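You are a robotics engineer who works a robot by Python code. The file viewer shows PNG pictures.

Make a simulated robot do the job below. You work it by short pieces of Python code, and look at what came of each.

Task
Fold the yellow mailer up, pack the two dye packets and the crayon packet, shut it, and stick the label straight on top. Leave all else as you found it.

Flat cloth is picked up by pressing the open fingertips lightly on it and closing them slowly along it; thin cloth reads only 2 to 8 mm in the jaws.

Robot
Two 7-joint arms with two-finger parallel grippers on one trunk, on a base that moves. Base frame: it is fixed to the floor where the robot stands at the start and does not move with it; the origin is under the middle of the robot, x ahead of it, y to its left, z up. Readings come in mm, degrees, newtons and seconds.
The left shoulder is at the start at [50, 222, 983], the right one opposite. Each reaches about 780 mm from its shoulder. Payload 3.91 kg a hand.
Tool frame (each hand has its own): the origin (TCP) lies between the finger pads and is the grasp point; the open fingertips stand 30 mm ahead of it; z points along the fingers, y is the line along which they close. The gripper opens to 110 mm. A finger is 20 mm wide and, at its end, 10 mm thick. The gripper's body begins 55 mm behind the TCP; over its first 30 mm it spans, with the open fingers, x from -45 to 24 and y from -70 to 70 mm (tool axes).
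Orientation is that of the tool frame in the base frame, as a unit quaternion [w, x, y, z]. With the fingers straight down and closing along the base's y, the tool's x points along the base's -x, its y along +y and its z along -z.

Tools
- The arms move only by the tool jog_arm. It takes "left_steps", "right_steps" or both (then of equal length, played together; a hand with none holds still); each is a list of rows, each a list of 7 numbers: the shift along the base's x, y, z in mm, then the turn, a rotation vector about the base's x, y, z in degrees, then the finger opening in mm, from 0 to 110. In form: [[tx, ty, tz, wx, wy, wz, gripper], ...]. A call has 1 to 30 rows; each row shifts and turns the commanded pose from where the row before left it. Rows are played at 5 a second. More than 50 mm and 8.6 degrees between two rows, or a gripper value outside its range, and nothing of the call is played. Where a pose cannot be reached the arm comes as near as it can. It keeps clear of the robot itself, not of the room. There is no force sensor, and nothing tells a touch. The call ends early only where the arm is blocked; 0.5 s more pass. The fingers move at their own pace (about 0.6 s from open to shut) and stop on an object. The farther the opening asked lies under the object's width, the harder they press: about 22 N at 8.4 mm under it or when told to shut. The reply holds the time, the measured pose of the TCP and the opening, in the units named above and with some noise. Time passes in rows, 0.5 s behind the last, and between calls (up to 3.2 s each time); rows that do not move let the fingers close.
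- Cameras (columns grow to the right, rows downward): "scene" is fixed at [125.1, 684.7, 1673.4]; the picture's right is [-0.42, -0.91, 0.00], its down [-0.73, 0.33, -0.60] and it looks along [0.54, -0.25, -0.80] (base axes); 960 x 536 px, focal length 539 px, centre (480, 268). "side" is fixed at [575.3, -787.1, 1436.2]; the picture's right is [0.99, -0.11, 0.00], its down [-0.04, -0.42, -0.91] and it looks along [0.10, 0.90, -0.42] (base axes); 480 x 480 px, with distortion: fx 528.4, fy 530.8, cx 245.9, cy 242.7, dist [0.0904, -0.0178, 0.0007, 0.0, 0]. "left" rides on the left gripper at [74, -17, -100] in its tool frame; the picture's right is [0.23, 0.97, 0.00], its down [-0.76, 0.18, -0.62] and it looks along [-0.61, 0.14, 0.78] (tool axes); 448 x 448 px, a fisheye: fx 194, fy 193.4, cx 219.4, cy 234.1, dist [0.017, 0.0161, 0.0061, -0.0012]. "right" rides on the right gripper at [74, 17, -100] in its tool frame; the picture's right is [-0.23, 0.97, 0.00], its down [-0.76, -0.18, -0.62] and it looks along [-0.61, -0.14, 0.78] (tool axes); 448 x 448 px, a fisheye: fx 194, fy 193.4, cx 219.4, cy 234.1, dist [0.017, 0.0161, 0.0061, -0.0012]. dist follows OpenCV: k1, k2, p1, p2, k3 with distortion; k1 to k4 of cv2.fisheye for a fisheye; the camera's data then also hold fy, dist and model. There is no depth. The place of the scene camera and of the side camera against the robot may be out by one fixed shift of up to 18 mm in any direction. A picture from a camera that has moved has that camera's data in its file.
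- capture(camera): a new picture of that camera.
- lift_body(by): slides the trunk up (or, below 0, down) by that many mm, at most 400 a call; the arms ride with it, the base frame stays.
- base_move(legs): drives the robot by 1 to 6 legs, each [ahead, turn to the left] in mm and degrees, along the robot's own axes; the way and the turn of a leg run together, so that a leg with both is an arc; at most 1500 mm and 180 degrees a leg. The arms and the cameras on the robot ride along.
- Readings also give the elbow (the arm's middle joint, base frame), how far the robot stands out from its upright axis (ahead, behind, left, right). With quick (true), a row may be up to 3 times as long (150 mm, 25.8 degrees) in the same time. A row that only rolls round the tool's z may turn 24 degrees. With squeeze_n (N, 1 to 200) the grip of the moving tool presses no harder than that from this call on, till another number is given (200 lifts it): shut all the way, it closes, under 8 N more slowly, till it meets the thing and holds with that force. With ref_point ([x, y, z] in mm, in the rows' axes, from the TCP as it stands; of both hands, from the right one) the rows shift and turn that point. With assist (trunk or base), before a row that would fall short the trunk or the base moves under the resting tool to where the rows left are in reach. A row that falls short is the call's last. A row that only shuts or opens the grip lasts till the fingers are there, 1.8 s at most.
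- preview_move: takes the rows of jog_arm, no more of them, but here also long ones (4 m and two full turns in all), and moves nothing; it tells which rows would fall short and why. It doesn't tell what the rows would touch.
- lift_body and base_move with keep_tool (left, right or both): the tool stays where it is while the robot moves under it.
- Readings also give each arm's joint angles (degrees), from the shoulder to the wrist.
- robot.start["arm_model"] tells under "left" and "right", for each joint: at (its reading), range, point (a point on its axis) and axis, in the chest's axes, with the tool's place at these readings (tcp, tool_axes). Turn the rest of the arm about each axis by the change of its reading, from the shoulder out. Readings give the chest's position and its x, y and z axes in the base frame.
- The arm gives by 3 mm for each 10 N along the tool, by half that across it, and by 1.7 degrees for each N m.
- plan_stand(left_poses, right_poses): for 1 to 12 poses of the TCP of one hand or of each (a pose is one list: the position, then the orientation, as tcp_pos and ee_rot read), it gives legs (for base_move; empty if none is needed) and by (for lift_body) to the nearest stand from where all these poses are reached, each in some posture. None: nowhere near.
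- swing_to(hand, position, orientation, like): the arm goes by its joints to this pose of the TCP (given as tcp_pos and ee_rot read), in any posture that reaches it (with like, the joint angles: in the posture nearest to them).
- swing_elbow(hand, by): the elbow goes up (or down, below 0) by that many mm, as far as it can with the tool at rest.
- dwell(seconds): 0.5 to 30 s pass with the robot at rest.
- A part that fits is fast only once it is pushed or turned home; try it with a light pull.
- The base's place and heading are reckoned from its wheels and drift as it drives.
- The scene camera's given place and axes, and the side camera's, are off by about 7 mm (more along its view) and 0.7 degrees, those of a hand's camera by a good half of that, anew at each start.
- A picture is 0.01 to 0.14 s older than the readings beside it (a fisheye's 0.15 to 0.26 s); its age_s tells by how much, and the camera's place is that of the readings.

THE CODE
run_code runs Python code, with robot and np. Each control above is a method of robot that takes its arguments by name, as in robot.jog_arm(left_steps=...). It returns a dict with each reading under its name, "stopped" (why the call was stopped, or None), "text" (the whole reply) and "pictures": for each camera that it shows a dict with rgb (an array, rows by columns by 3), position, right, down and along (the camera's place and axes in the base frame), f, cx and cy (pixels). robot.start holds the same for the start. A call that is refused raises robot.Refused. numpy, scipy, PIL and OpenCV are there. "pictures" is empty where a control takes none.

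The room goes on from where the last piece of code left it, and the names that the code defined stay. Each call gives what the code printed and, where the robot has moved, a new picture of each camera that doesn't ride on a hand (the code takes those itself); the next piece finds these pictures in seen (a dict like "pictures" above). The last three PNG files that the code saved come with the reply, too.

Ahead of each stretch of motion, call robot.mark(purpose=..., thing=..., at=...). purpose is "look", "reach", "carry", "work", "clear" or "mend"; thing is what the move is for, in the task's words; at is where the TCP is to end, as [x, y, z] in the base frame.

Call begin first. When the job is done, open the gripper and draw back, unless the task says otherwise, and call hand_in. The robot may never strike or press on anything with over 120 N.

Request:
begin()

```text
The code runs in /workdir/runs/start0.
t: 0.0
left_tcp_pos: [374.0, 412.8, 1023.7]
left_ee_rot: [-0.001, 0.0, 1.0, 0.0]
left_gripper_width: 110.1
left_joint angles: [-9.9, 123.9, 24.8, 90.3, 124.1, -100.6, 14.0]
left_elbow: [100.5, 464.3, 1149.6]
right_tcp_pos: [339.6, 35.6, 1047.3]
right_ee_rot: [0.0, 0.0, 1.0, 0.0]
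right_gripper_width: 110.1
right_joint angles: [113.3, 3.4, -66.8, 83.5, -67.4, 115.2, -90.0]
right_elbow: [322.8, -221.6, 1107.0]
trunk travel left (down, up): [-225.0, 257.0]
robot x, y, heading: [0.6, 0.3, -0.0]
stands out: [419.0, 293.0, 533.0, 293.0]
chest position: [1.2, -0.4, 982.8]
chest axes: [[1.0, 0.0, 0.0], [0.0, 1.0, 0.0], [0.0, 0.0, 1.0]]
at 0 s; pictures: scene, side
```

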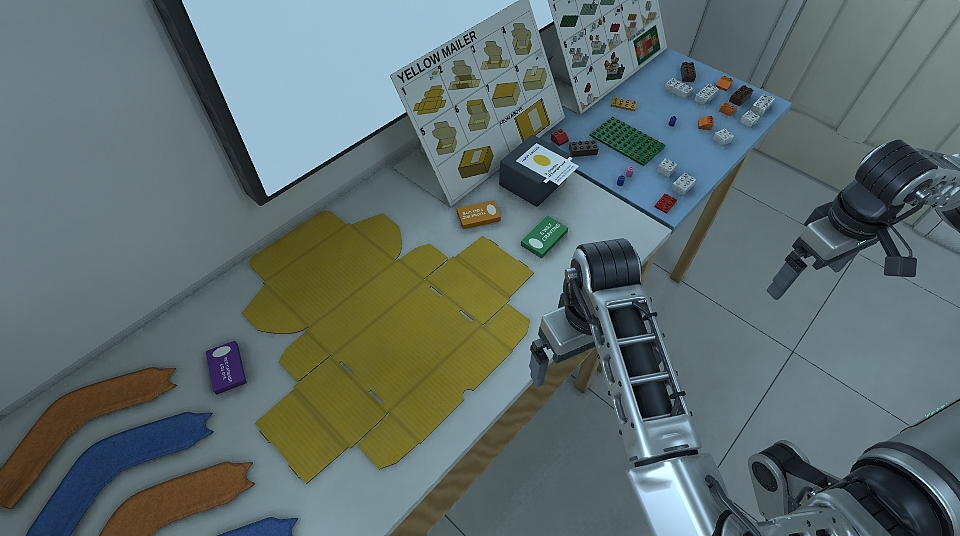

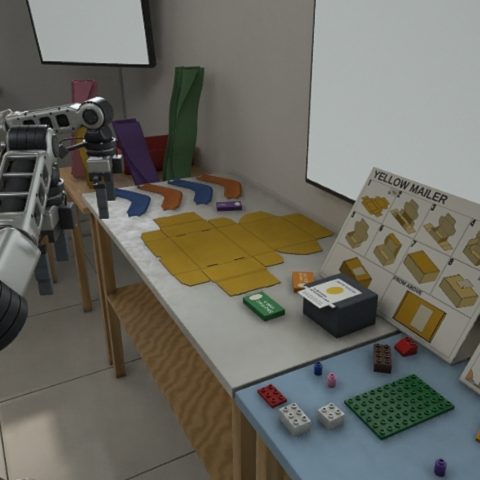

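```python
import os, json
from PIL import Image
print(os.getcwd(), os.listdir('.'))
print(robot.start.keys())
for k,v in robot.start.items():
    if k not in ('pictures',): print(k, v if k!='text' else '')
P=robot.start['pictures']
for k,v in P.items():
    print(k,{a:(b if a!='rgb' else b.shape) for a,b in v.items()})
sc=P['scene']['rgb']
def crop(img,box,s,name):
    Image.fromarray(img).crop(box).resize((int((box[2]-box[0])*s),int((box[3]-box[1])*s)),Image.LANCZOS).save(name)
crop(sc,(380,0,600,215),5,'a.png')
crop(sc,(190,190,580,500),3.5,'b.png')
crop(P['side']['rgb'],(290,150,480,380),5,'c.png')
```

```text
/workdir/runs/start0 ['now.json', '.link', '.new', '.mark', '.shown', 'printed.txt', 'pics']
dict_keys(['stopped', 'text', 't', 'left_tcp_pos', 'left_ee_rot', 'left_gripper_width', 'left_joint angles', 'left_elbow', 'right_tcp_pos', 'right_ee_rot', 'right_gripper_width', 'right_joint angles', 'right_elbow', 'trunk travel left (down, up)', 'robot x, y, heading', 'stands out', 'chest position', 'chest axes', 'pictures', 'arm_model'])
stopped None
text 
t 0.0
left_tcp_pos [374.0, 412.8, 1023.7]
left_ee_rot [-0.001, 0.0, 1.0, 0.0]
left_gripper_width 110.1
left_joint angles [-9.9, 123.9, 24.8, 90.3, 124.1, -100.6, 14.0]
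left_elbow [100.5, 464.3, 1149.6]
right_tcp_pos [339.6, 35.6, 1047.3]
right_ee_rot [0.0, 0.0, 1.0, 0.0]
right_gripper_width 110.1
right_joint angles [113.3, 3.4, -66.8, 83.5, -67.4, 115.2, -90.0]
right_elbow [322.8, -221.6, 1107.0]
trunk travel left (down, up) [-225.0, 257.0]
robot x, y, heading [0.6, 0.3, -0.0]
stands out [419.0, 293.0, 533.0, 293.0]
chest position [1.2, -0.4, 982.8]
chest axes [[1.0, 0.0, 0.0], [0.0, 1.0, 0.0], [0.0, 0.0, 1.0]]
arm_model {'left': {'at': [-9.88, 123.92, 24.79, 90.29, 124.07, -100.62, 14.02], 'range': [[-66.0, 170.0], [-23.0, 147.0], [-147.0, 147.0], [2.0, 144.0], [-164.0, 164.0], [-115.0, 115.0], [-172.0, 172.0]], 'point': [[50.0, 157.8, 0.0], [50.0, 222.2, 0.0], [58.5, 296.3, 49.1], [97.6, 464.5, 167.3], [187.5, 459.1, 195.3], [374.2, 412.5, 231.4], [374.2, 412.5, 176.4]], 'axis': [[0.0, -1.0, 0.0], [0.9852, 0.0, -0.1716], [-0.0958, -0.8298, -0.5497], [0.2838, 0.5066, -0.8141], [-0.9536, 0.2381, -0.1843], [-0.2423, -0.9702, -0.0001], [-0.0001, -0.0001, 1.0]], 'slides': [False, False, False, False, False, False, False], 'tcp': [374.2, 412.5, 41.4], 'tool_axes': [[-1.0, 0.0, -0.0001], [0.0, 1.0, 0.0001], [0.0001, 0.0001, -1.0]]}, 'right': {'at': [113.26, 3.44, -66.8, 83.48, -67.39, 115.16, -90.01], 'range': [[-66.0, 170.0], [-23.0, 147.0], [-147.0, 147.0], [2.0, 144.0], [-164.0, 164.0], [-115.0, 115.0], [-172.0, 172.0]], 'point': [[50.0, -157.8, 0.0], [50.0, -222.2, 0.0], [131.9, -227.6, 35.2], [320.8, -221.8, 125.0], [339.3, -141.7, 171.2], [339.3, 35.5, 254.6], [339.3, 35.6, 199.6]], 'axis': [[0.0, -1.0, 0.0], [0.3948, 0.0, -0.9188], [0.9171, -0.06, 0.3941], [-0.3846, -0.3932, 0.8351], [0.0001, 0.9047, 0.426], [-1.0, 0.0001, -0.0002], [0.0002, 0.0008, -1.0]], 'slides': [False, False, False, False, False, False, False], 'tcp': [339.3, 35.7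, 64.6], 'tool_axes': [[-1.0, 0.0, -0.0002], [0.0, 1.0, 0.0008], [0.0002, 0.0008, -1.0]]}}
scene {'position': array([ 125.1,  684.7, 1673.4]), 'right': array([-0.4164, -0.9092,  0.    ]), 'down': array([-0.7279,  0.3334, -0.5992]), 'along': array([ 0.5447, -0.2495, -0.8006]), 'f': 538.9, 'cx': 480.0, 'cy': 268.0, 'age_s': 0.08, 'rgb': (536, 960, 3)}
right {'position': array([ 266.1,   53.5, 1148.4]), 'right': array([2.264e-01, 9.740e-01, 8.000e-04]), 'down': array([ 0.7611, -0.1775,  0.6239]), 'along': array([ 0.6078, -0.1406, -0.7816]), 'f': 194.0, 'cx': 219.4, 'cy': 234.1, 'fy': 193.4, 'dist': array([ 0.017 ,  0.0161,  0.0061, -0.0012]), 'model': 'fisheye', 'age_s': 0.258, 'rgb': (448, 448, 3)}
left {'position': array([ 300.4,  396.6, 1123.1]), 'right': array([-2.275e-01,  9.737e-01, -4.000e-04]), 'down': array([0.762 , 0.1784, 0.6226]), 'along': array([ 0.6063,  0.1414, -0.7825]), 'f': 194.0, 'cx': 219.4, 'cy': 234.1, 'fy': 193.4, 'dist': array([ 0.017 ,  0.0161,  0.0061, -0.0012]), 'model': 'fisheye', 'age_s': 0.171, 'rgb': (448, 448, 3)}
side {'position': array([ 575.3, -787.1, 1436.2]), 'right': array([ 0.9944, -0.1054,  0.    ]), 'down': array([-0.0441, -0.4162, -0.9082]), 'along': array([ 0.0957,  0.9031, -0.4185]), 'f': 528.4, 'cx': 245.9, 'cy': 242.7, 'fy': 530.8, 'dist': array([ 0.0904, -0.0178,  0.0007,  0.    ,  0.    ]), 'model': 'radial', 'age_s': 0.113, 'rgb': (480, 480, 3)}
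at 0 s; pictures: a.png, b.png, c.png
```

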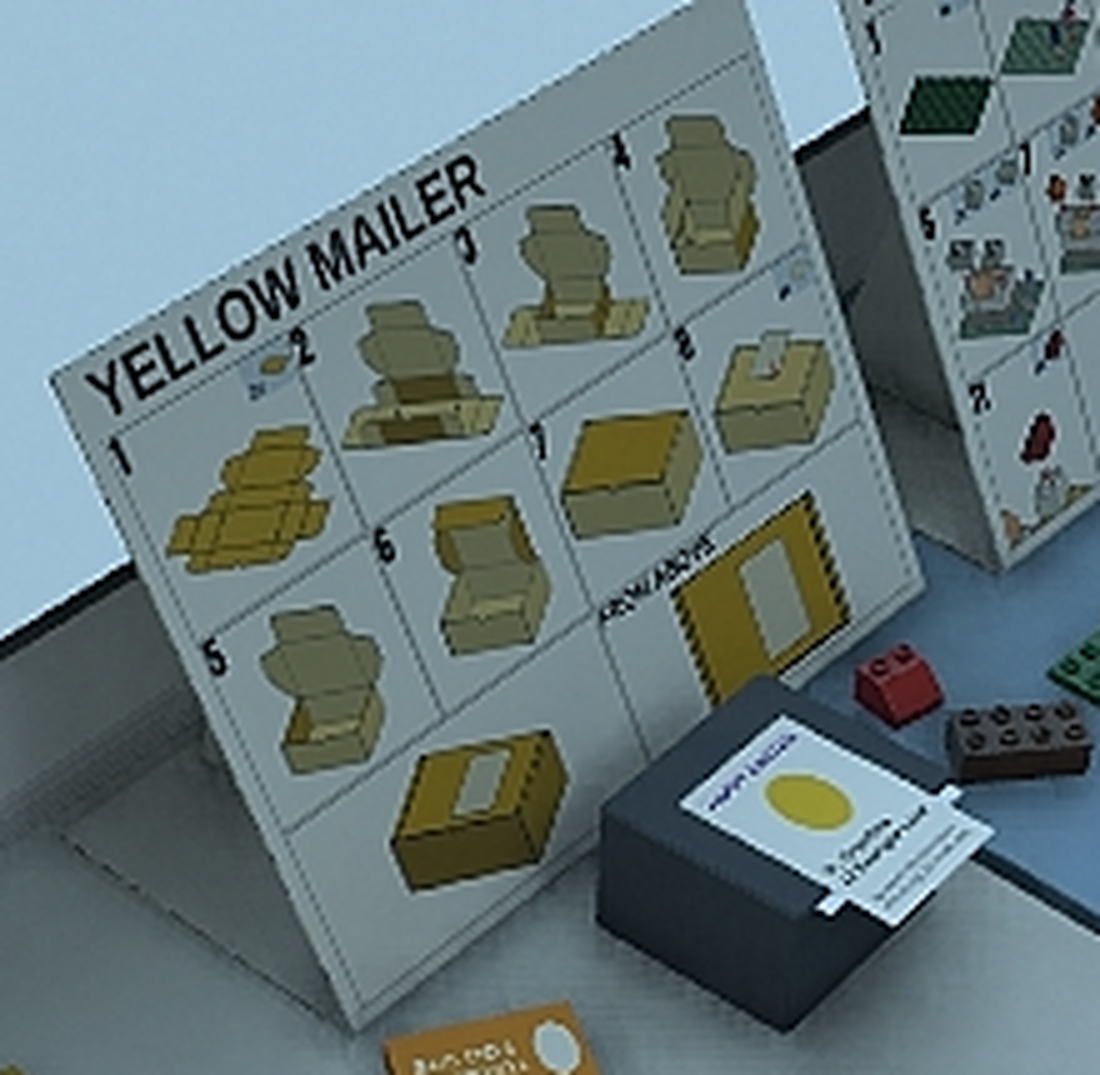

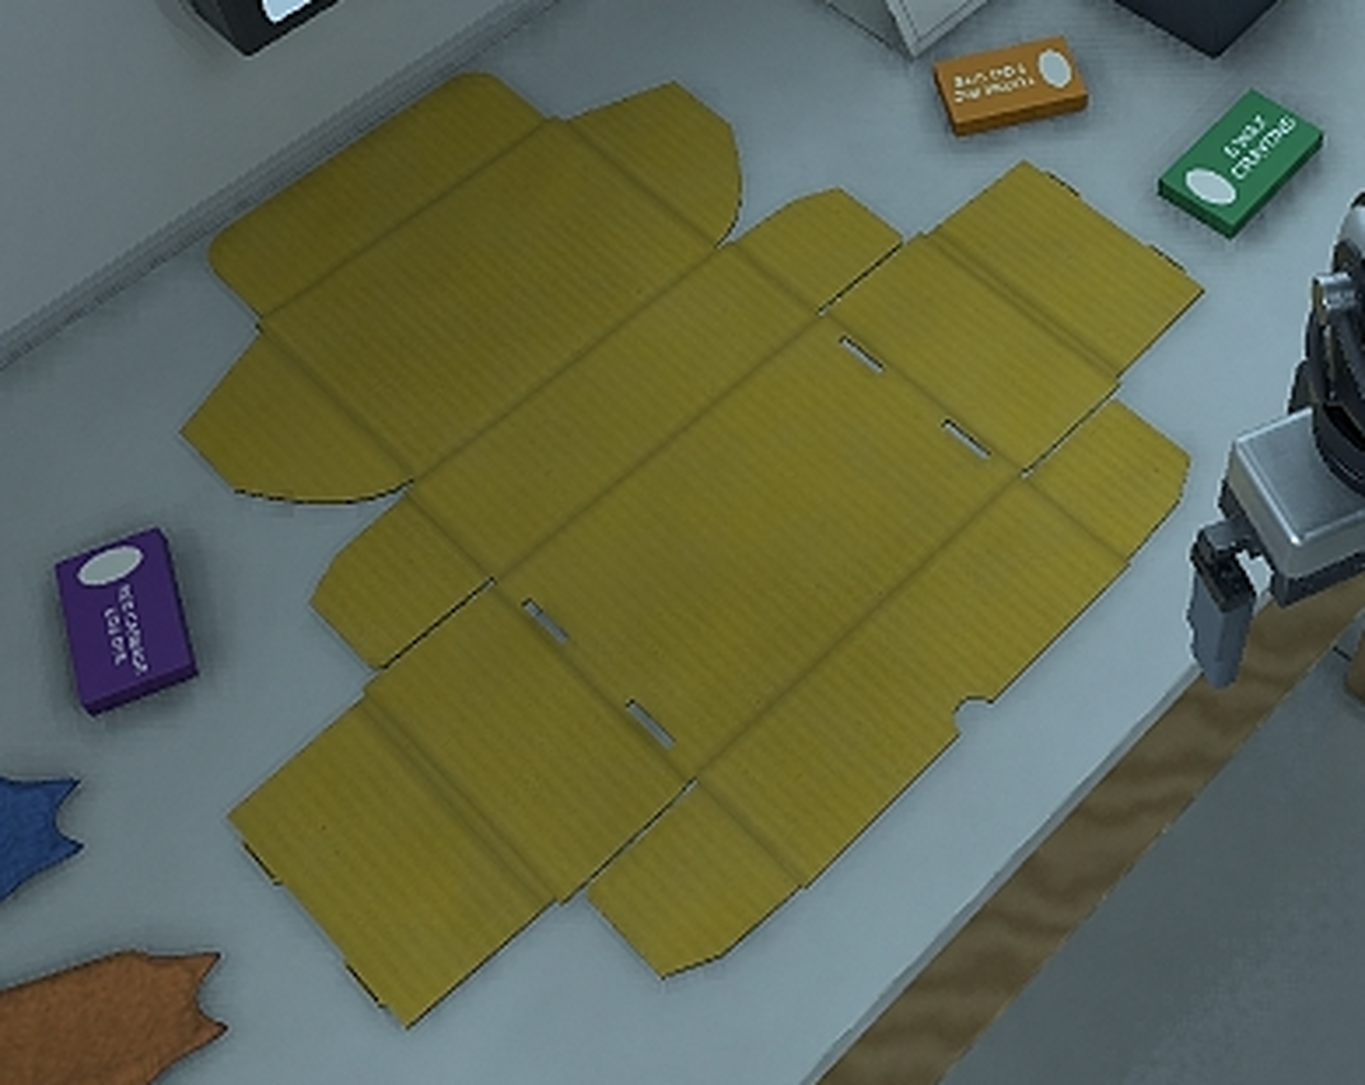

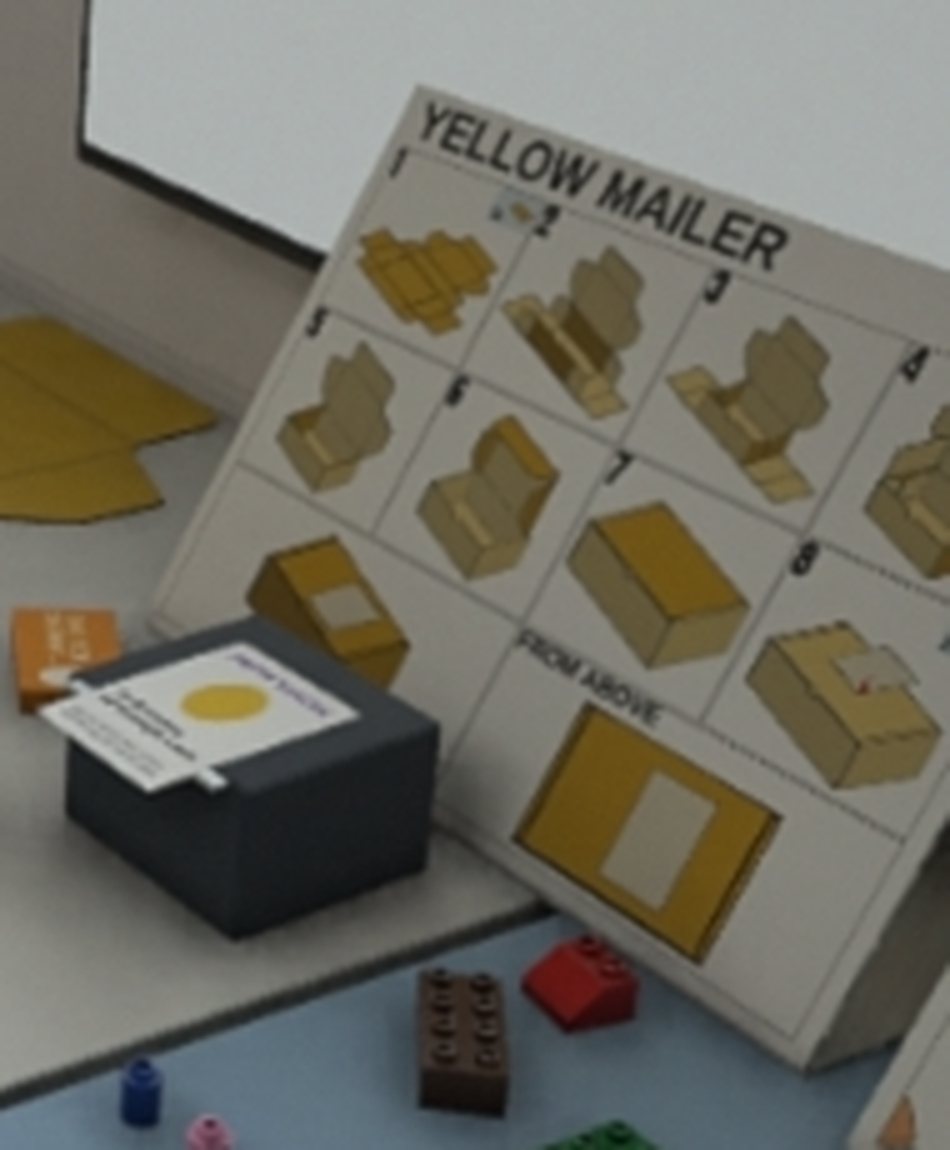

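```python
import cv2
def up(img,s): return np.array(Image.fromarray(img).resize((int(img.shape[1]*s),int(img.shape[0]*s)),Image.LANCZOS))
Image.fromarray(np.hstack([up(P['left']['rgb'],2),up(P['right']['rgb'],2)])).save('a.png')
# average multiple captures
def avg(cam,n=6):
    ims=[]
    for i in range(n):
        r=robot.capture(camera=cam)
        p=r['pictures'][cam]; ims.append(p['rgb'].astype(float))
    p=dict(p); p['rgb']=np.clip(np.mean(ims,0)+0.5,0,255).astype(np.uint8); 
    return p,r
S0,r=avg('scene'); print(r['t']); D0,r=avg('side'); print(r['t'])
src=np.float32([[380+52/5,375/5],[380+738/5,-15/5],[380+927/5,590/5],[380+358/5,1030/5]])
H=cv2.getPerspectiveTransform(src,np.float32([[0,0],[1400,0],[1400,1100],[0,1100]]))
Image.fromarray(cv2.warpPerspective(S0['rgb'],H,(1400,1100),flags=cv2.INTER_CUBIC)).save('b.png')
crop(D0['rgb'],(120,170,400,360),5,'c.png')
```

```text
Traceback (most recent call last):
  File "code2", line 13, in <module>
    S0,r=avg('scene'); print(r['t']); D0,r=avg('side'); print(r['t'])
                             ~^^^^^
KeyError: 't'
at 0 s; pictures: a.png
```

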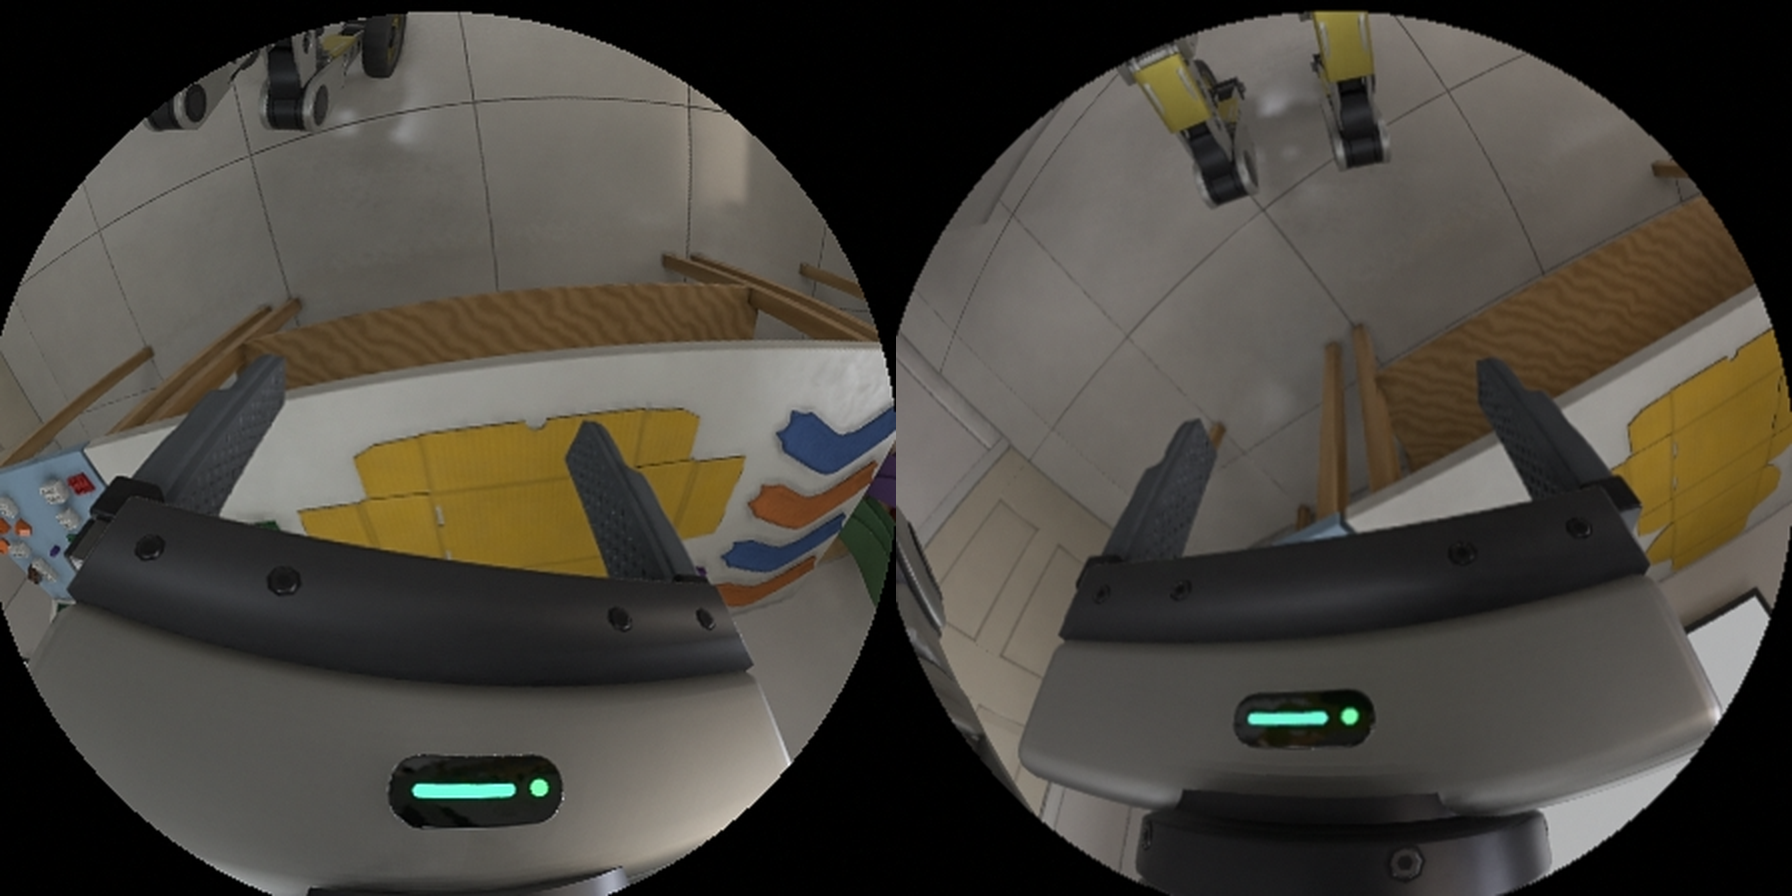

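```python
S0,r=avg('scene',10); D0,r=avg('side',10); L0,r=avg('left',10); R0,r=avg('right',10)
print(r.keys(), r['text'])
src=np.float32([[380+52/5,375/5],[380+738/5,-15/5],[380+927/5,590/5],[380+358/5,1030/5]])
H=cv2.getPerspectiveTransform(src,np.float32([[0,0],[1400,0],[1400,1100],[0,1100]]))
Image.fromarray(cv2.warpPerspective(S0['rgb'],H,(1400,1100),flags=cv2.INTER_CUBIC)).save('b.png')
crop(D0['rgb'],(120,170,400,360),5,'c.png')
crop(S0['rgb'],(190,190,580,500),4,'a.png')
```

```text
dict_keys(['stopped', 'text', 'taken', 'pictures']) taken
at 0 s; pictures: b.png, c.png, a.png
```

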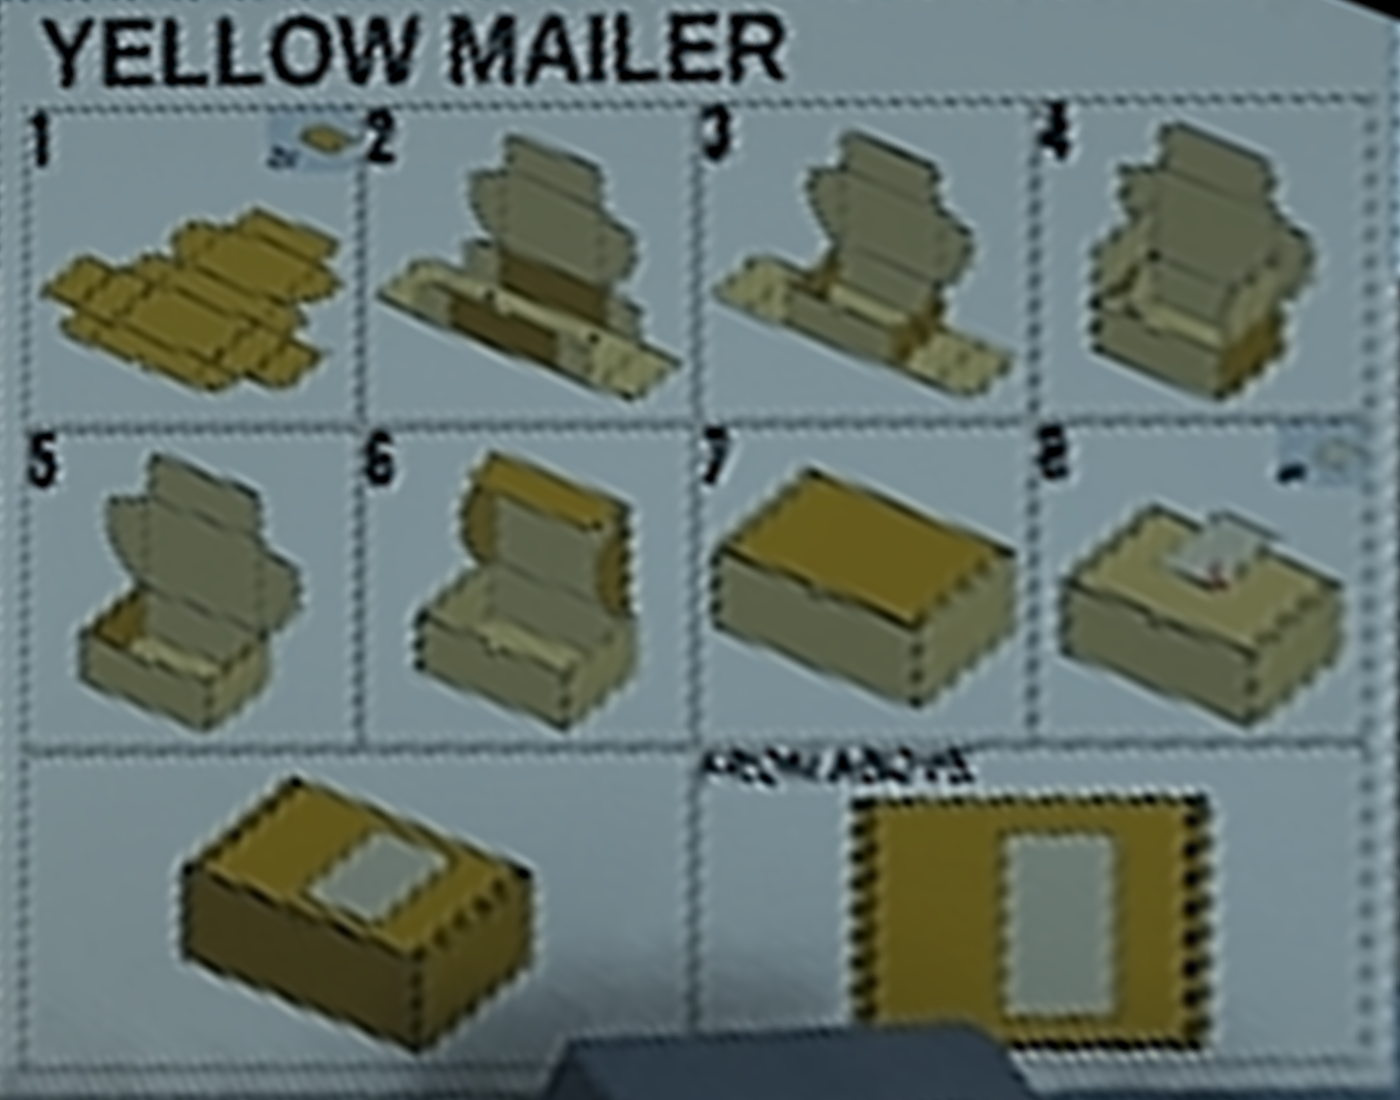

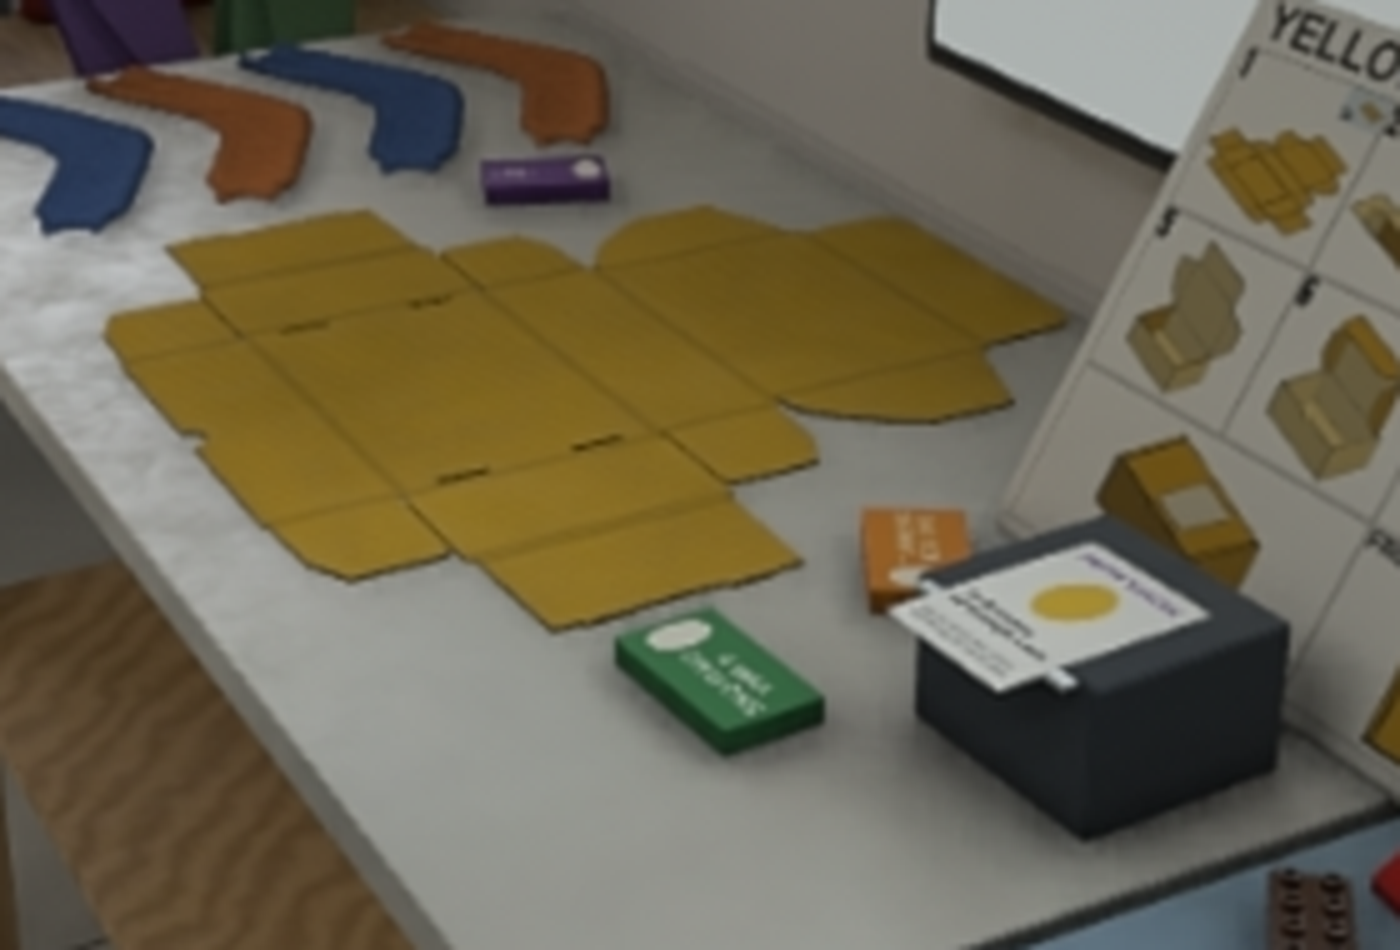

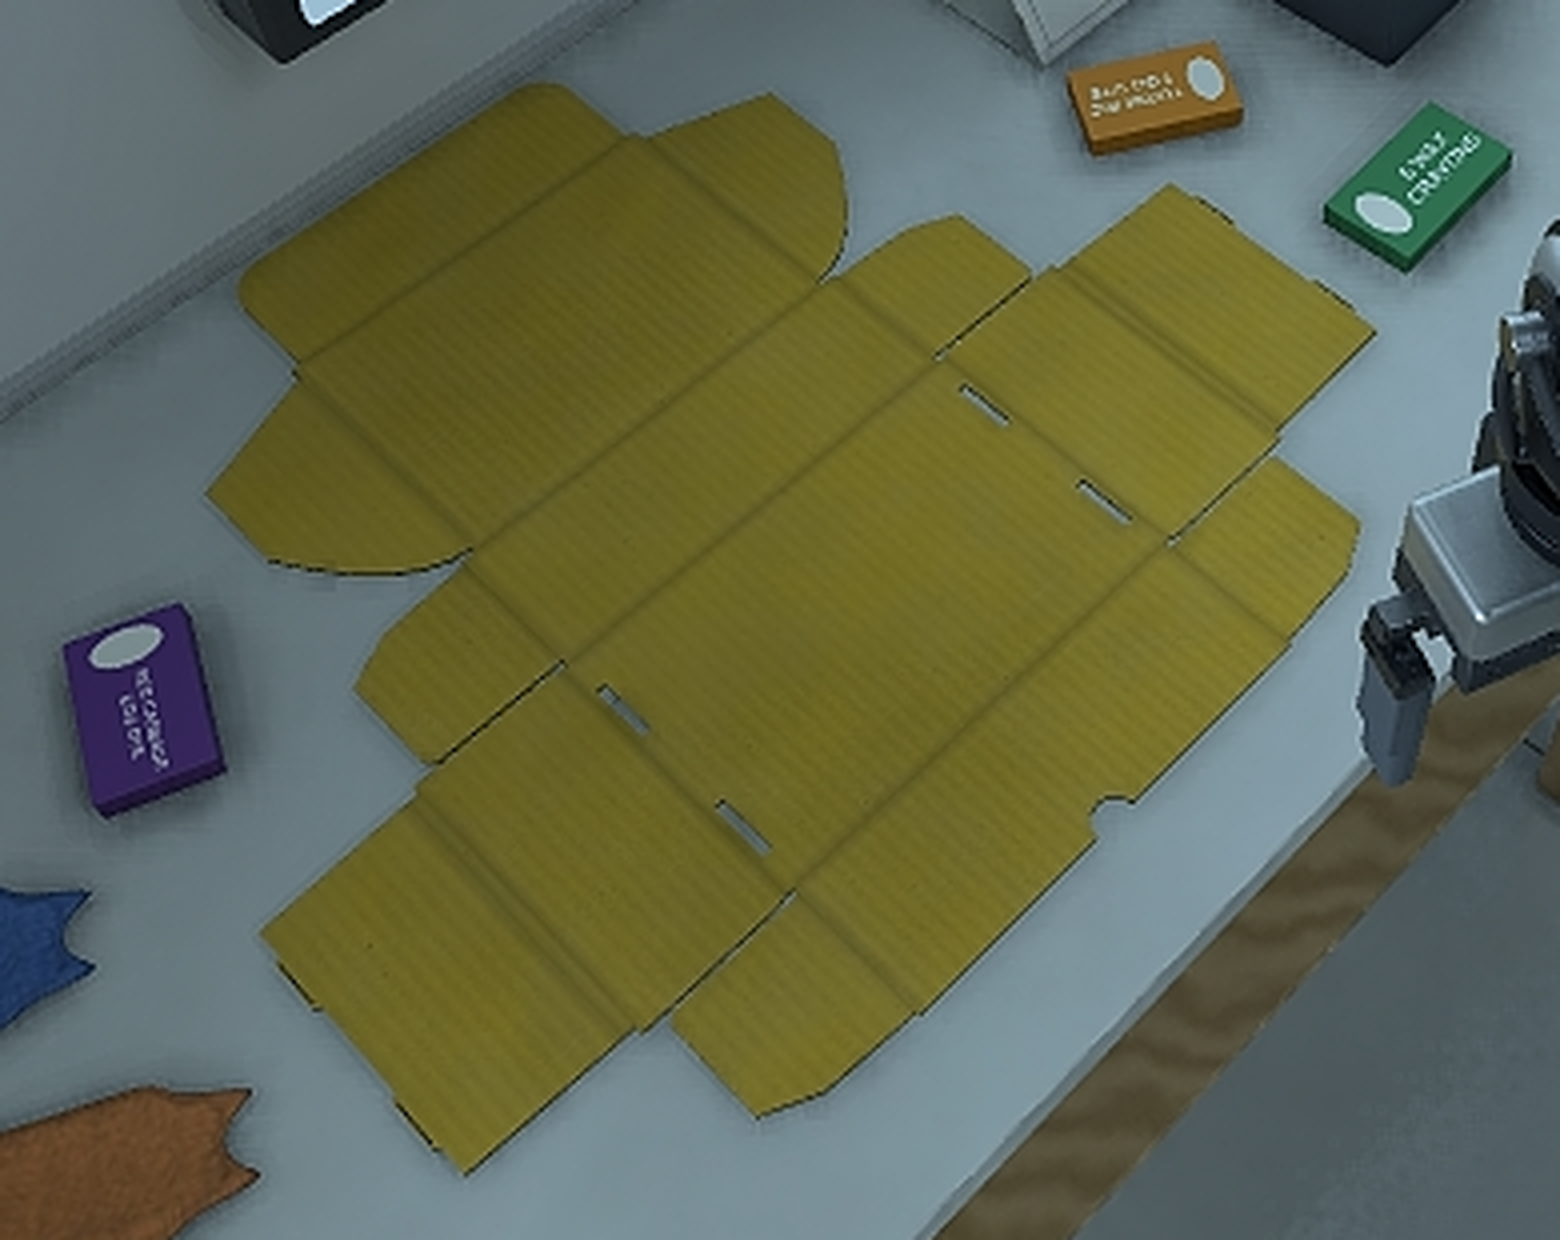

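```python
from scipy.spatial.transform import Rotation as Rot
from scipy.optimize import least_squares
def camR(p): 
    R=np.array([p['right'],p['down'],p['along']],float)
    U,_,Vt=np.linalg.svd(R); return U@Vt
def proj(p,X):
    X=np.atleast_2d(np.array(X,float)); c=(X-np.array(p['position']))@camR(p).T
    m=p.get('model'); fx=p['f']; fy=p.get('fy',fx)
    if m=='fisheye':
        r=np.hypot(c[:,0],c[:,1])+1e-12; th=np.arctan2(r,c[:,2]); k=p['dist']
        td=th*(1+k[0]*th**2+k[1]*th**4+k[2]*th**6+k[3]*th**8)
        x=c[:,0]/r*td; y=c[:,1]/r*td
    else:
        x=c[:,0]/c[:,2]; y=c[:,1]/c[:,2]
        if m=='radial':
            k1,k2,p1,p2,k3=p['dist']; r2=x*x+y*y; g=1+k1*r2+k2*r2*r2+k3*r2**3
            x,y=x*g+2*p1*x*y+p2*(r2+2*x*x), y*g+p1*(r2+2*y*y)+2*p2*x*y
    return np.stack([x*fx+p['cx'],y*fy+p['cy']],1)
def ray(p,uv):
    u,v=uv; m=p.get('model'); fx=p['f']; fy=p.get('fy',fx)
    x=(u-p['cx'])/fx; y=(v-p['cy'])/fy
    if m=='fisheye':
        td=np.hypot(x,y)+1e-12; th=td; k=p['dist']
        for i in range(30): th=td/(1+k[0]*th**2+k[1]*th**4+k[2]*th**6+k[3]*th**8)*0.5+th*0.5
        d=np.array([x/td*np.sin(th),y/td*np.sin(th),np.cos(th)])
    else:
        if m=='radial':
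            k1,k2,p1,p2,k3=p['dist']; x0,y0=x,y
            for i in range(20):
                r2=x*x+y*y; g=1+k1*r2+k2*r2*r2+k3*r2**3
                x,y=(x0-2*p1*x*y-p2*(r2+2*x*x))/g,(y0-p1*(r2+2*y*y)-2*p2*x*y)/g
        d=np.array([x,y,1.]); d/=np.linalg.norm(d)
    return np.array(p['position'],float),camR(p).T@d
def onz(p,uv,z):
    o,d=ray(p,uv); return o+d*(z-o[2])/d[2]
def tri(obs):
    A=np.zeros((3,3)); b=np.zeros(3); rs=[ray(p,uv) for p,uv in obs]
    for o,d in rs:
        M=np.eye(3)-np.outer(d,d); A+=M; b+=M@o
    X=np.linalg.solve(A,b)
    return X,[round(float(np.linalg.norm(np.cross(X-o,d))),1) for o,d in rs]
np.set_printoptions(precision=1,suppress=True,linewidth=170)
# pixel coordinates here: continuous, origin at corner of the picture
sA=lambda x,y:(190+x/4,190+y/4)
dA=lambda x,y:(120+x/5,170+y/5)
lA=lambda x,y:(x/2,y/2)
pts={'innerL front':(sA(467,1175),dA(166,246),lA(744,457)),
'innerL back':(sA(260,932),dA(368,208),None),
'innerR front':(sA(1377,331),dA(553,630),lA(298,511)),
'innerR back':(sA(1170,184),dA(803,562),None),
'baseFR':(sA(1172,543),dA(410,500),lA(432,493)),
'baseFL':(sA(794,891),dA(243,337),None),
'baseBR':(sA(941,357),dA(662,432),None),
'baseBL':(sA(565,662),dA(484,288),None),
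'dustR':(sA(771,93),dA(1014,402),None),
'dustL':(sA(205,493),dA(706,205),None),
'earFR':(sA(1361,523),dA(350,580),lA(354,456)),
'earFL':(sA(759,1118),dA(108,318),lA(699,416))}
for k,(a,b,c) in pts.items():
    print(k,*tri([(S0,a),(D0,b)]), *(tri([(S0,a),(D0,b),(L0,c)]) if c else []))
```

```text
innerL front [449.1 833.3 786.6] [5.8, 5.8] [447.5 835.  790.6] [5.8, 7.8, 6.2]
innerL back [581.2 888.4 787.4] [6.9, 6.9]
innerR front [660.9 314.3 790.8] [6.9, 6.9] [660.5 307.8 793.7] [10.2, 6.6, 7.4]
innerR back [791.9 369.4 790.9] [7.5, 7.5]
baseFR [595.1 460.  787.5] [5.2, 5.2] [595.7 458.8 788.3] [4.8, 5.7, 1.9]
baseFL [503.7 678.  789.4] [7.0, 7.0]
baseBR [737.4 521.3 791.4] [6.6, 6.6]
baseBL [650.6 738.  789.6] [6.5, 6.5]
dustR [941.9 542.3 791.2] [7.9, 7.9]
dustL [809.3 870.9 788.8] [8.2, 8.2]
earFR [564.5 374.  790.1] [6.8, 6.8] [564.  369.  790.7] [9.5, 5.7, 5.9]
earFL [421.1 721.3 786.2] [6.9, 6.9] [419.  723.9 788.5] [8.0, 7.3, 5.6]
at 0 s; pictures: none, as the robot has not moved
```

```python
from PIL import ImageDraw
def ortho(p,O,ang,z,ur,vr,s=2,grid=50,name=None):
    a=np.radians(ang); U=np.array([np.cos(a),np.sin(a),0]); V=np.array([-np.sin(a),np.cos(a),0])
    us=np.arange(ur[1],ur[0],-1/s); vs=np.arange(vr[1],vr[0],-1/s)
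    uu,vv=np.meshgrid(us,vs,indexing='ij')
    X=np.array([O[0],O[1],z])+uu.reshape(-1,1)*U+vv.reshape(-1,1)*V
    q=(proj(p,X)-0.5).astype(np.float32).reshape(len(us),len(vs),2)
    im=cv2.remap(p['rgb'],q[...,0],q[...,1],cv2.INTER_CUBIC)
    I=Image.fromarray(im); d=ImageDraw.Draw(I,'RGBA')
    if grid:
        for u in np.arange(np.ceil(ur[0]/grid)*grid,ur[1],grid):
            y=(ur[1]-u)*s; d.line([(0,y),(I.size[0],y)],fill=(255,255,255,60)); d.text((2,y),str(int(u)),fill=(255,0,0,255))
        for v in np.arange(np.ceil(vr[0]/grid)*grid,vr[1],grid):
            x=(vr[1]-v)*s; d.line([(x,0),(x,I.size[1])],fill=(255,255,255,60)); d.text((x,2),str(int(v)),fill=(255,0,0,255))
    if name: I.save(name)
    return I
c=np.mean([onz(S0,pts[k][0],790) for k in ('baseFR','baseFL','baseBR','baseBL')],0); print(c)
ortho(S0,c,23,790,(-260,460),(-560,420),1.7,50,'a.png')
ortho(L0,c,23,790,(-260,160),(-400,400),2,50,'b.png')
ortho(D0,c,23,790,(-260,460),(-560,420),1.7,50,'c.png')
```

```text
[628.7 600.4 790. ]
at 0 s; pictures: a.png, b.png, c.png
```

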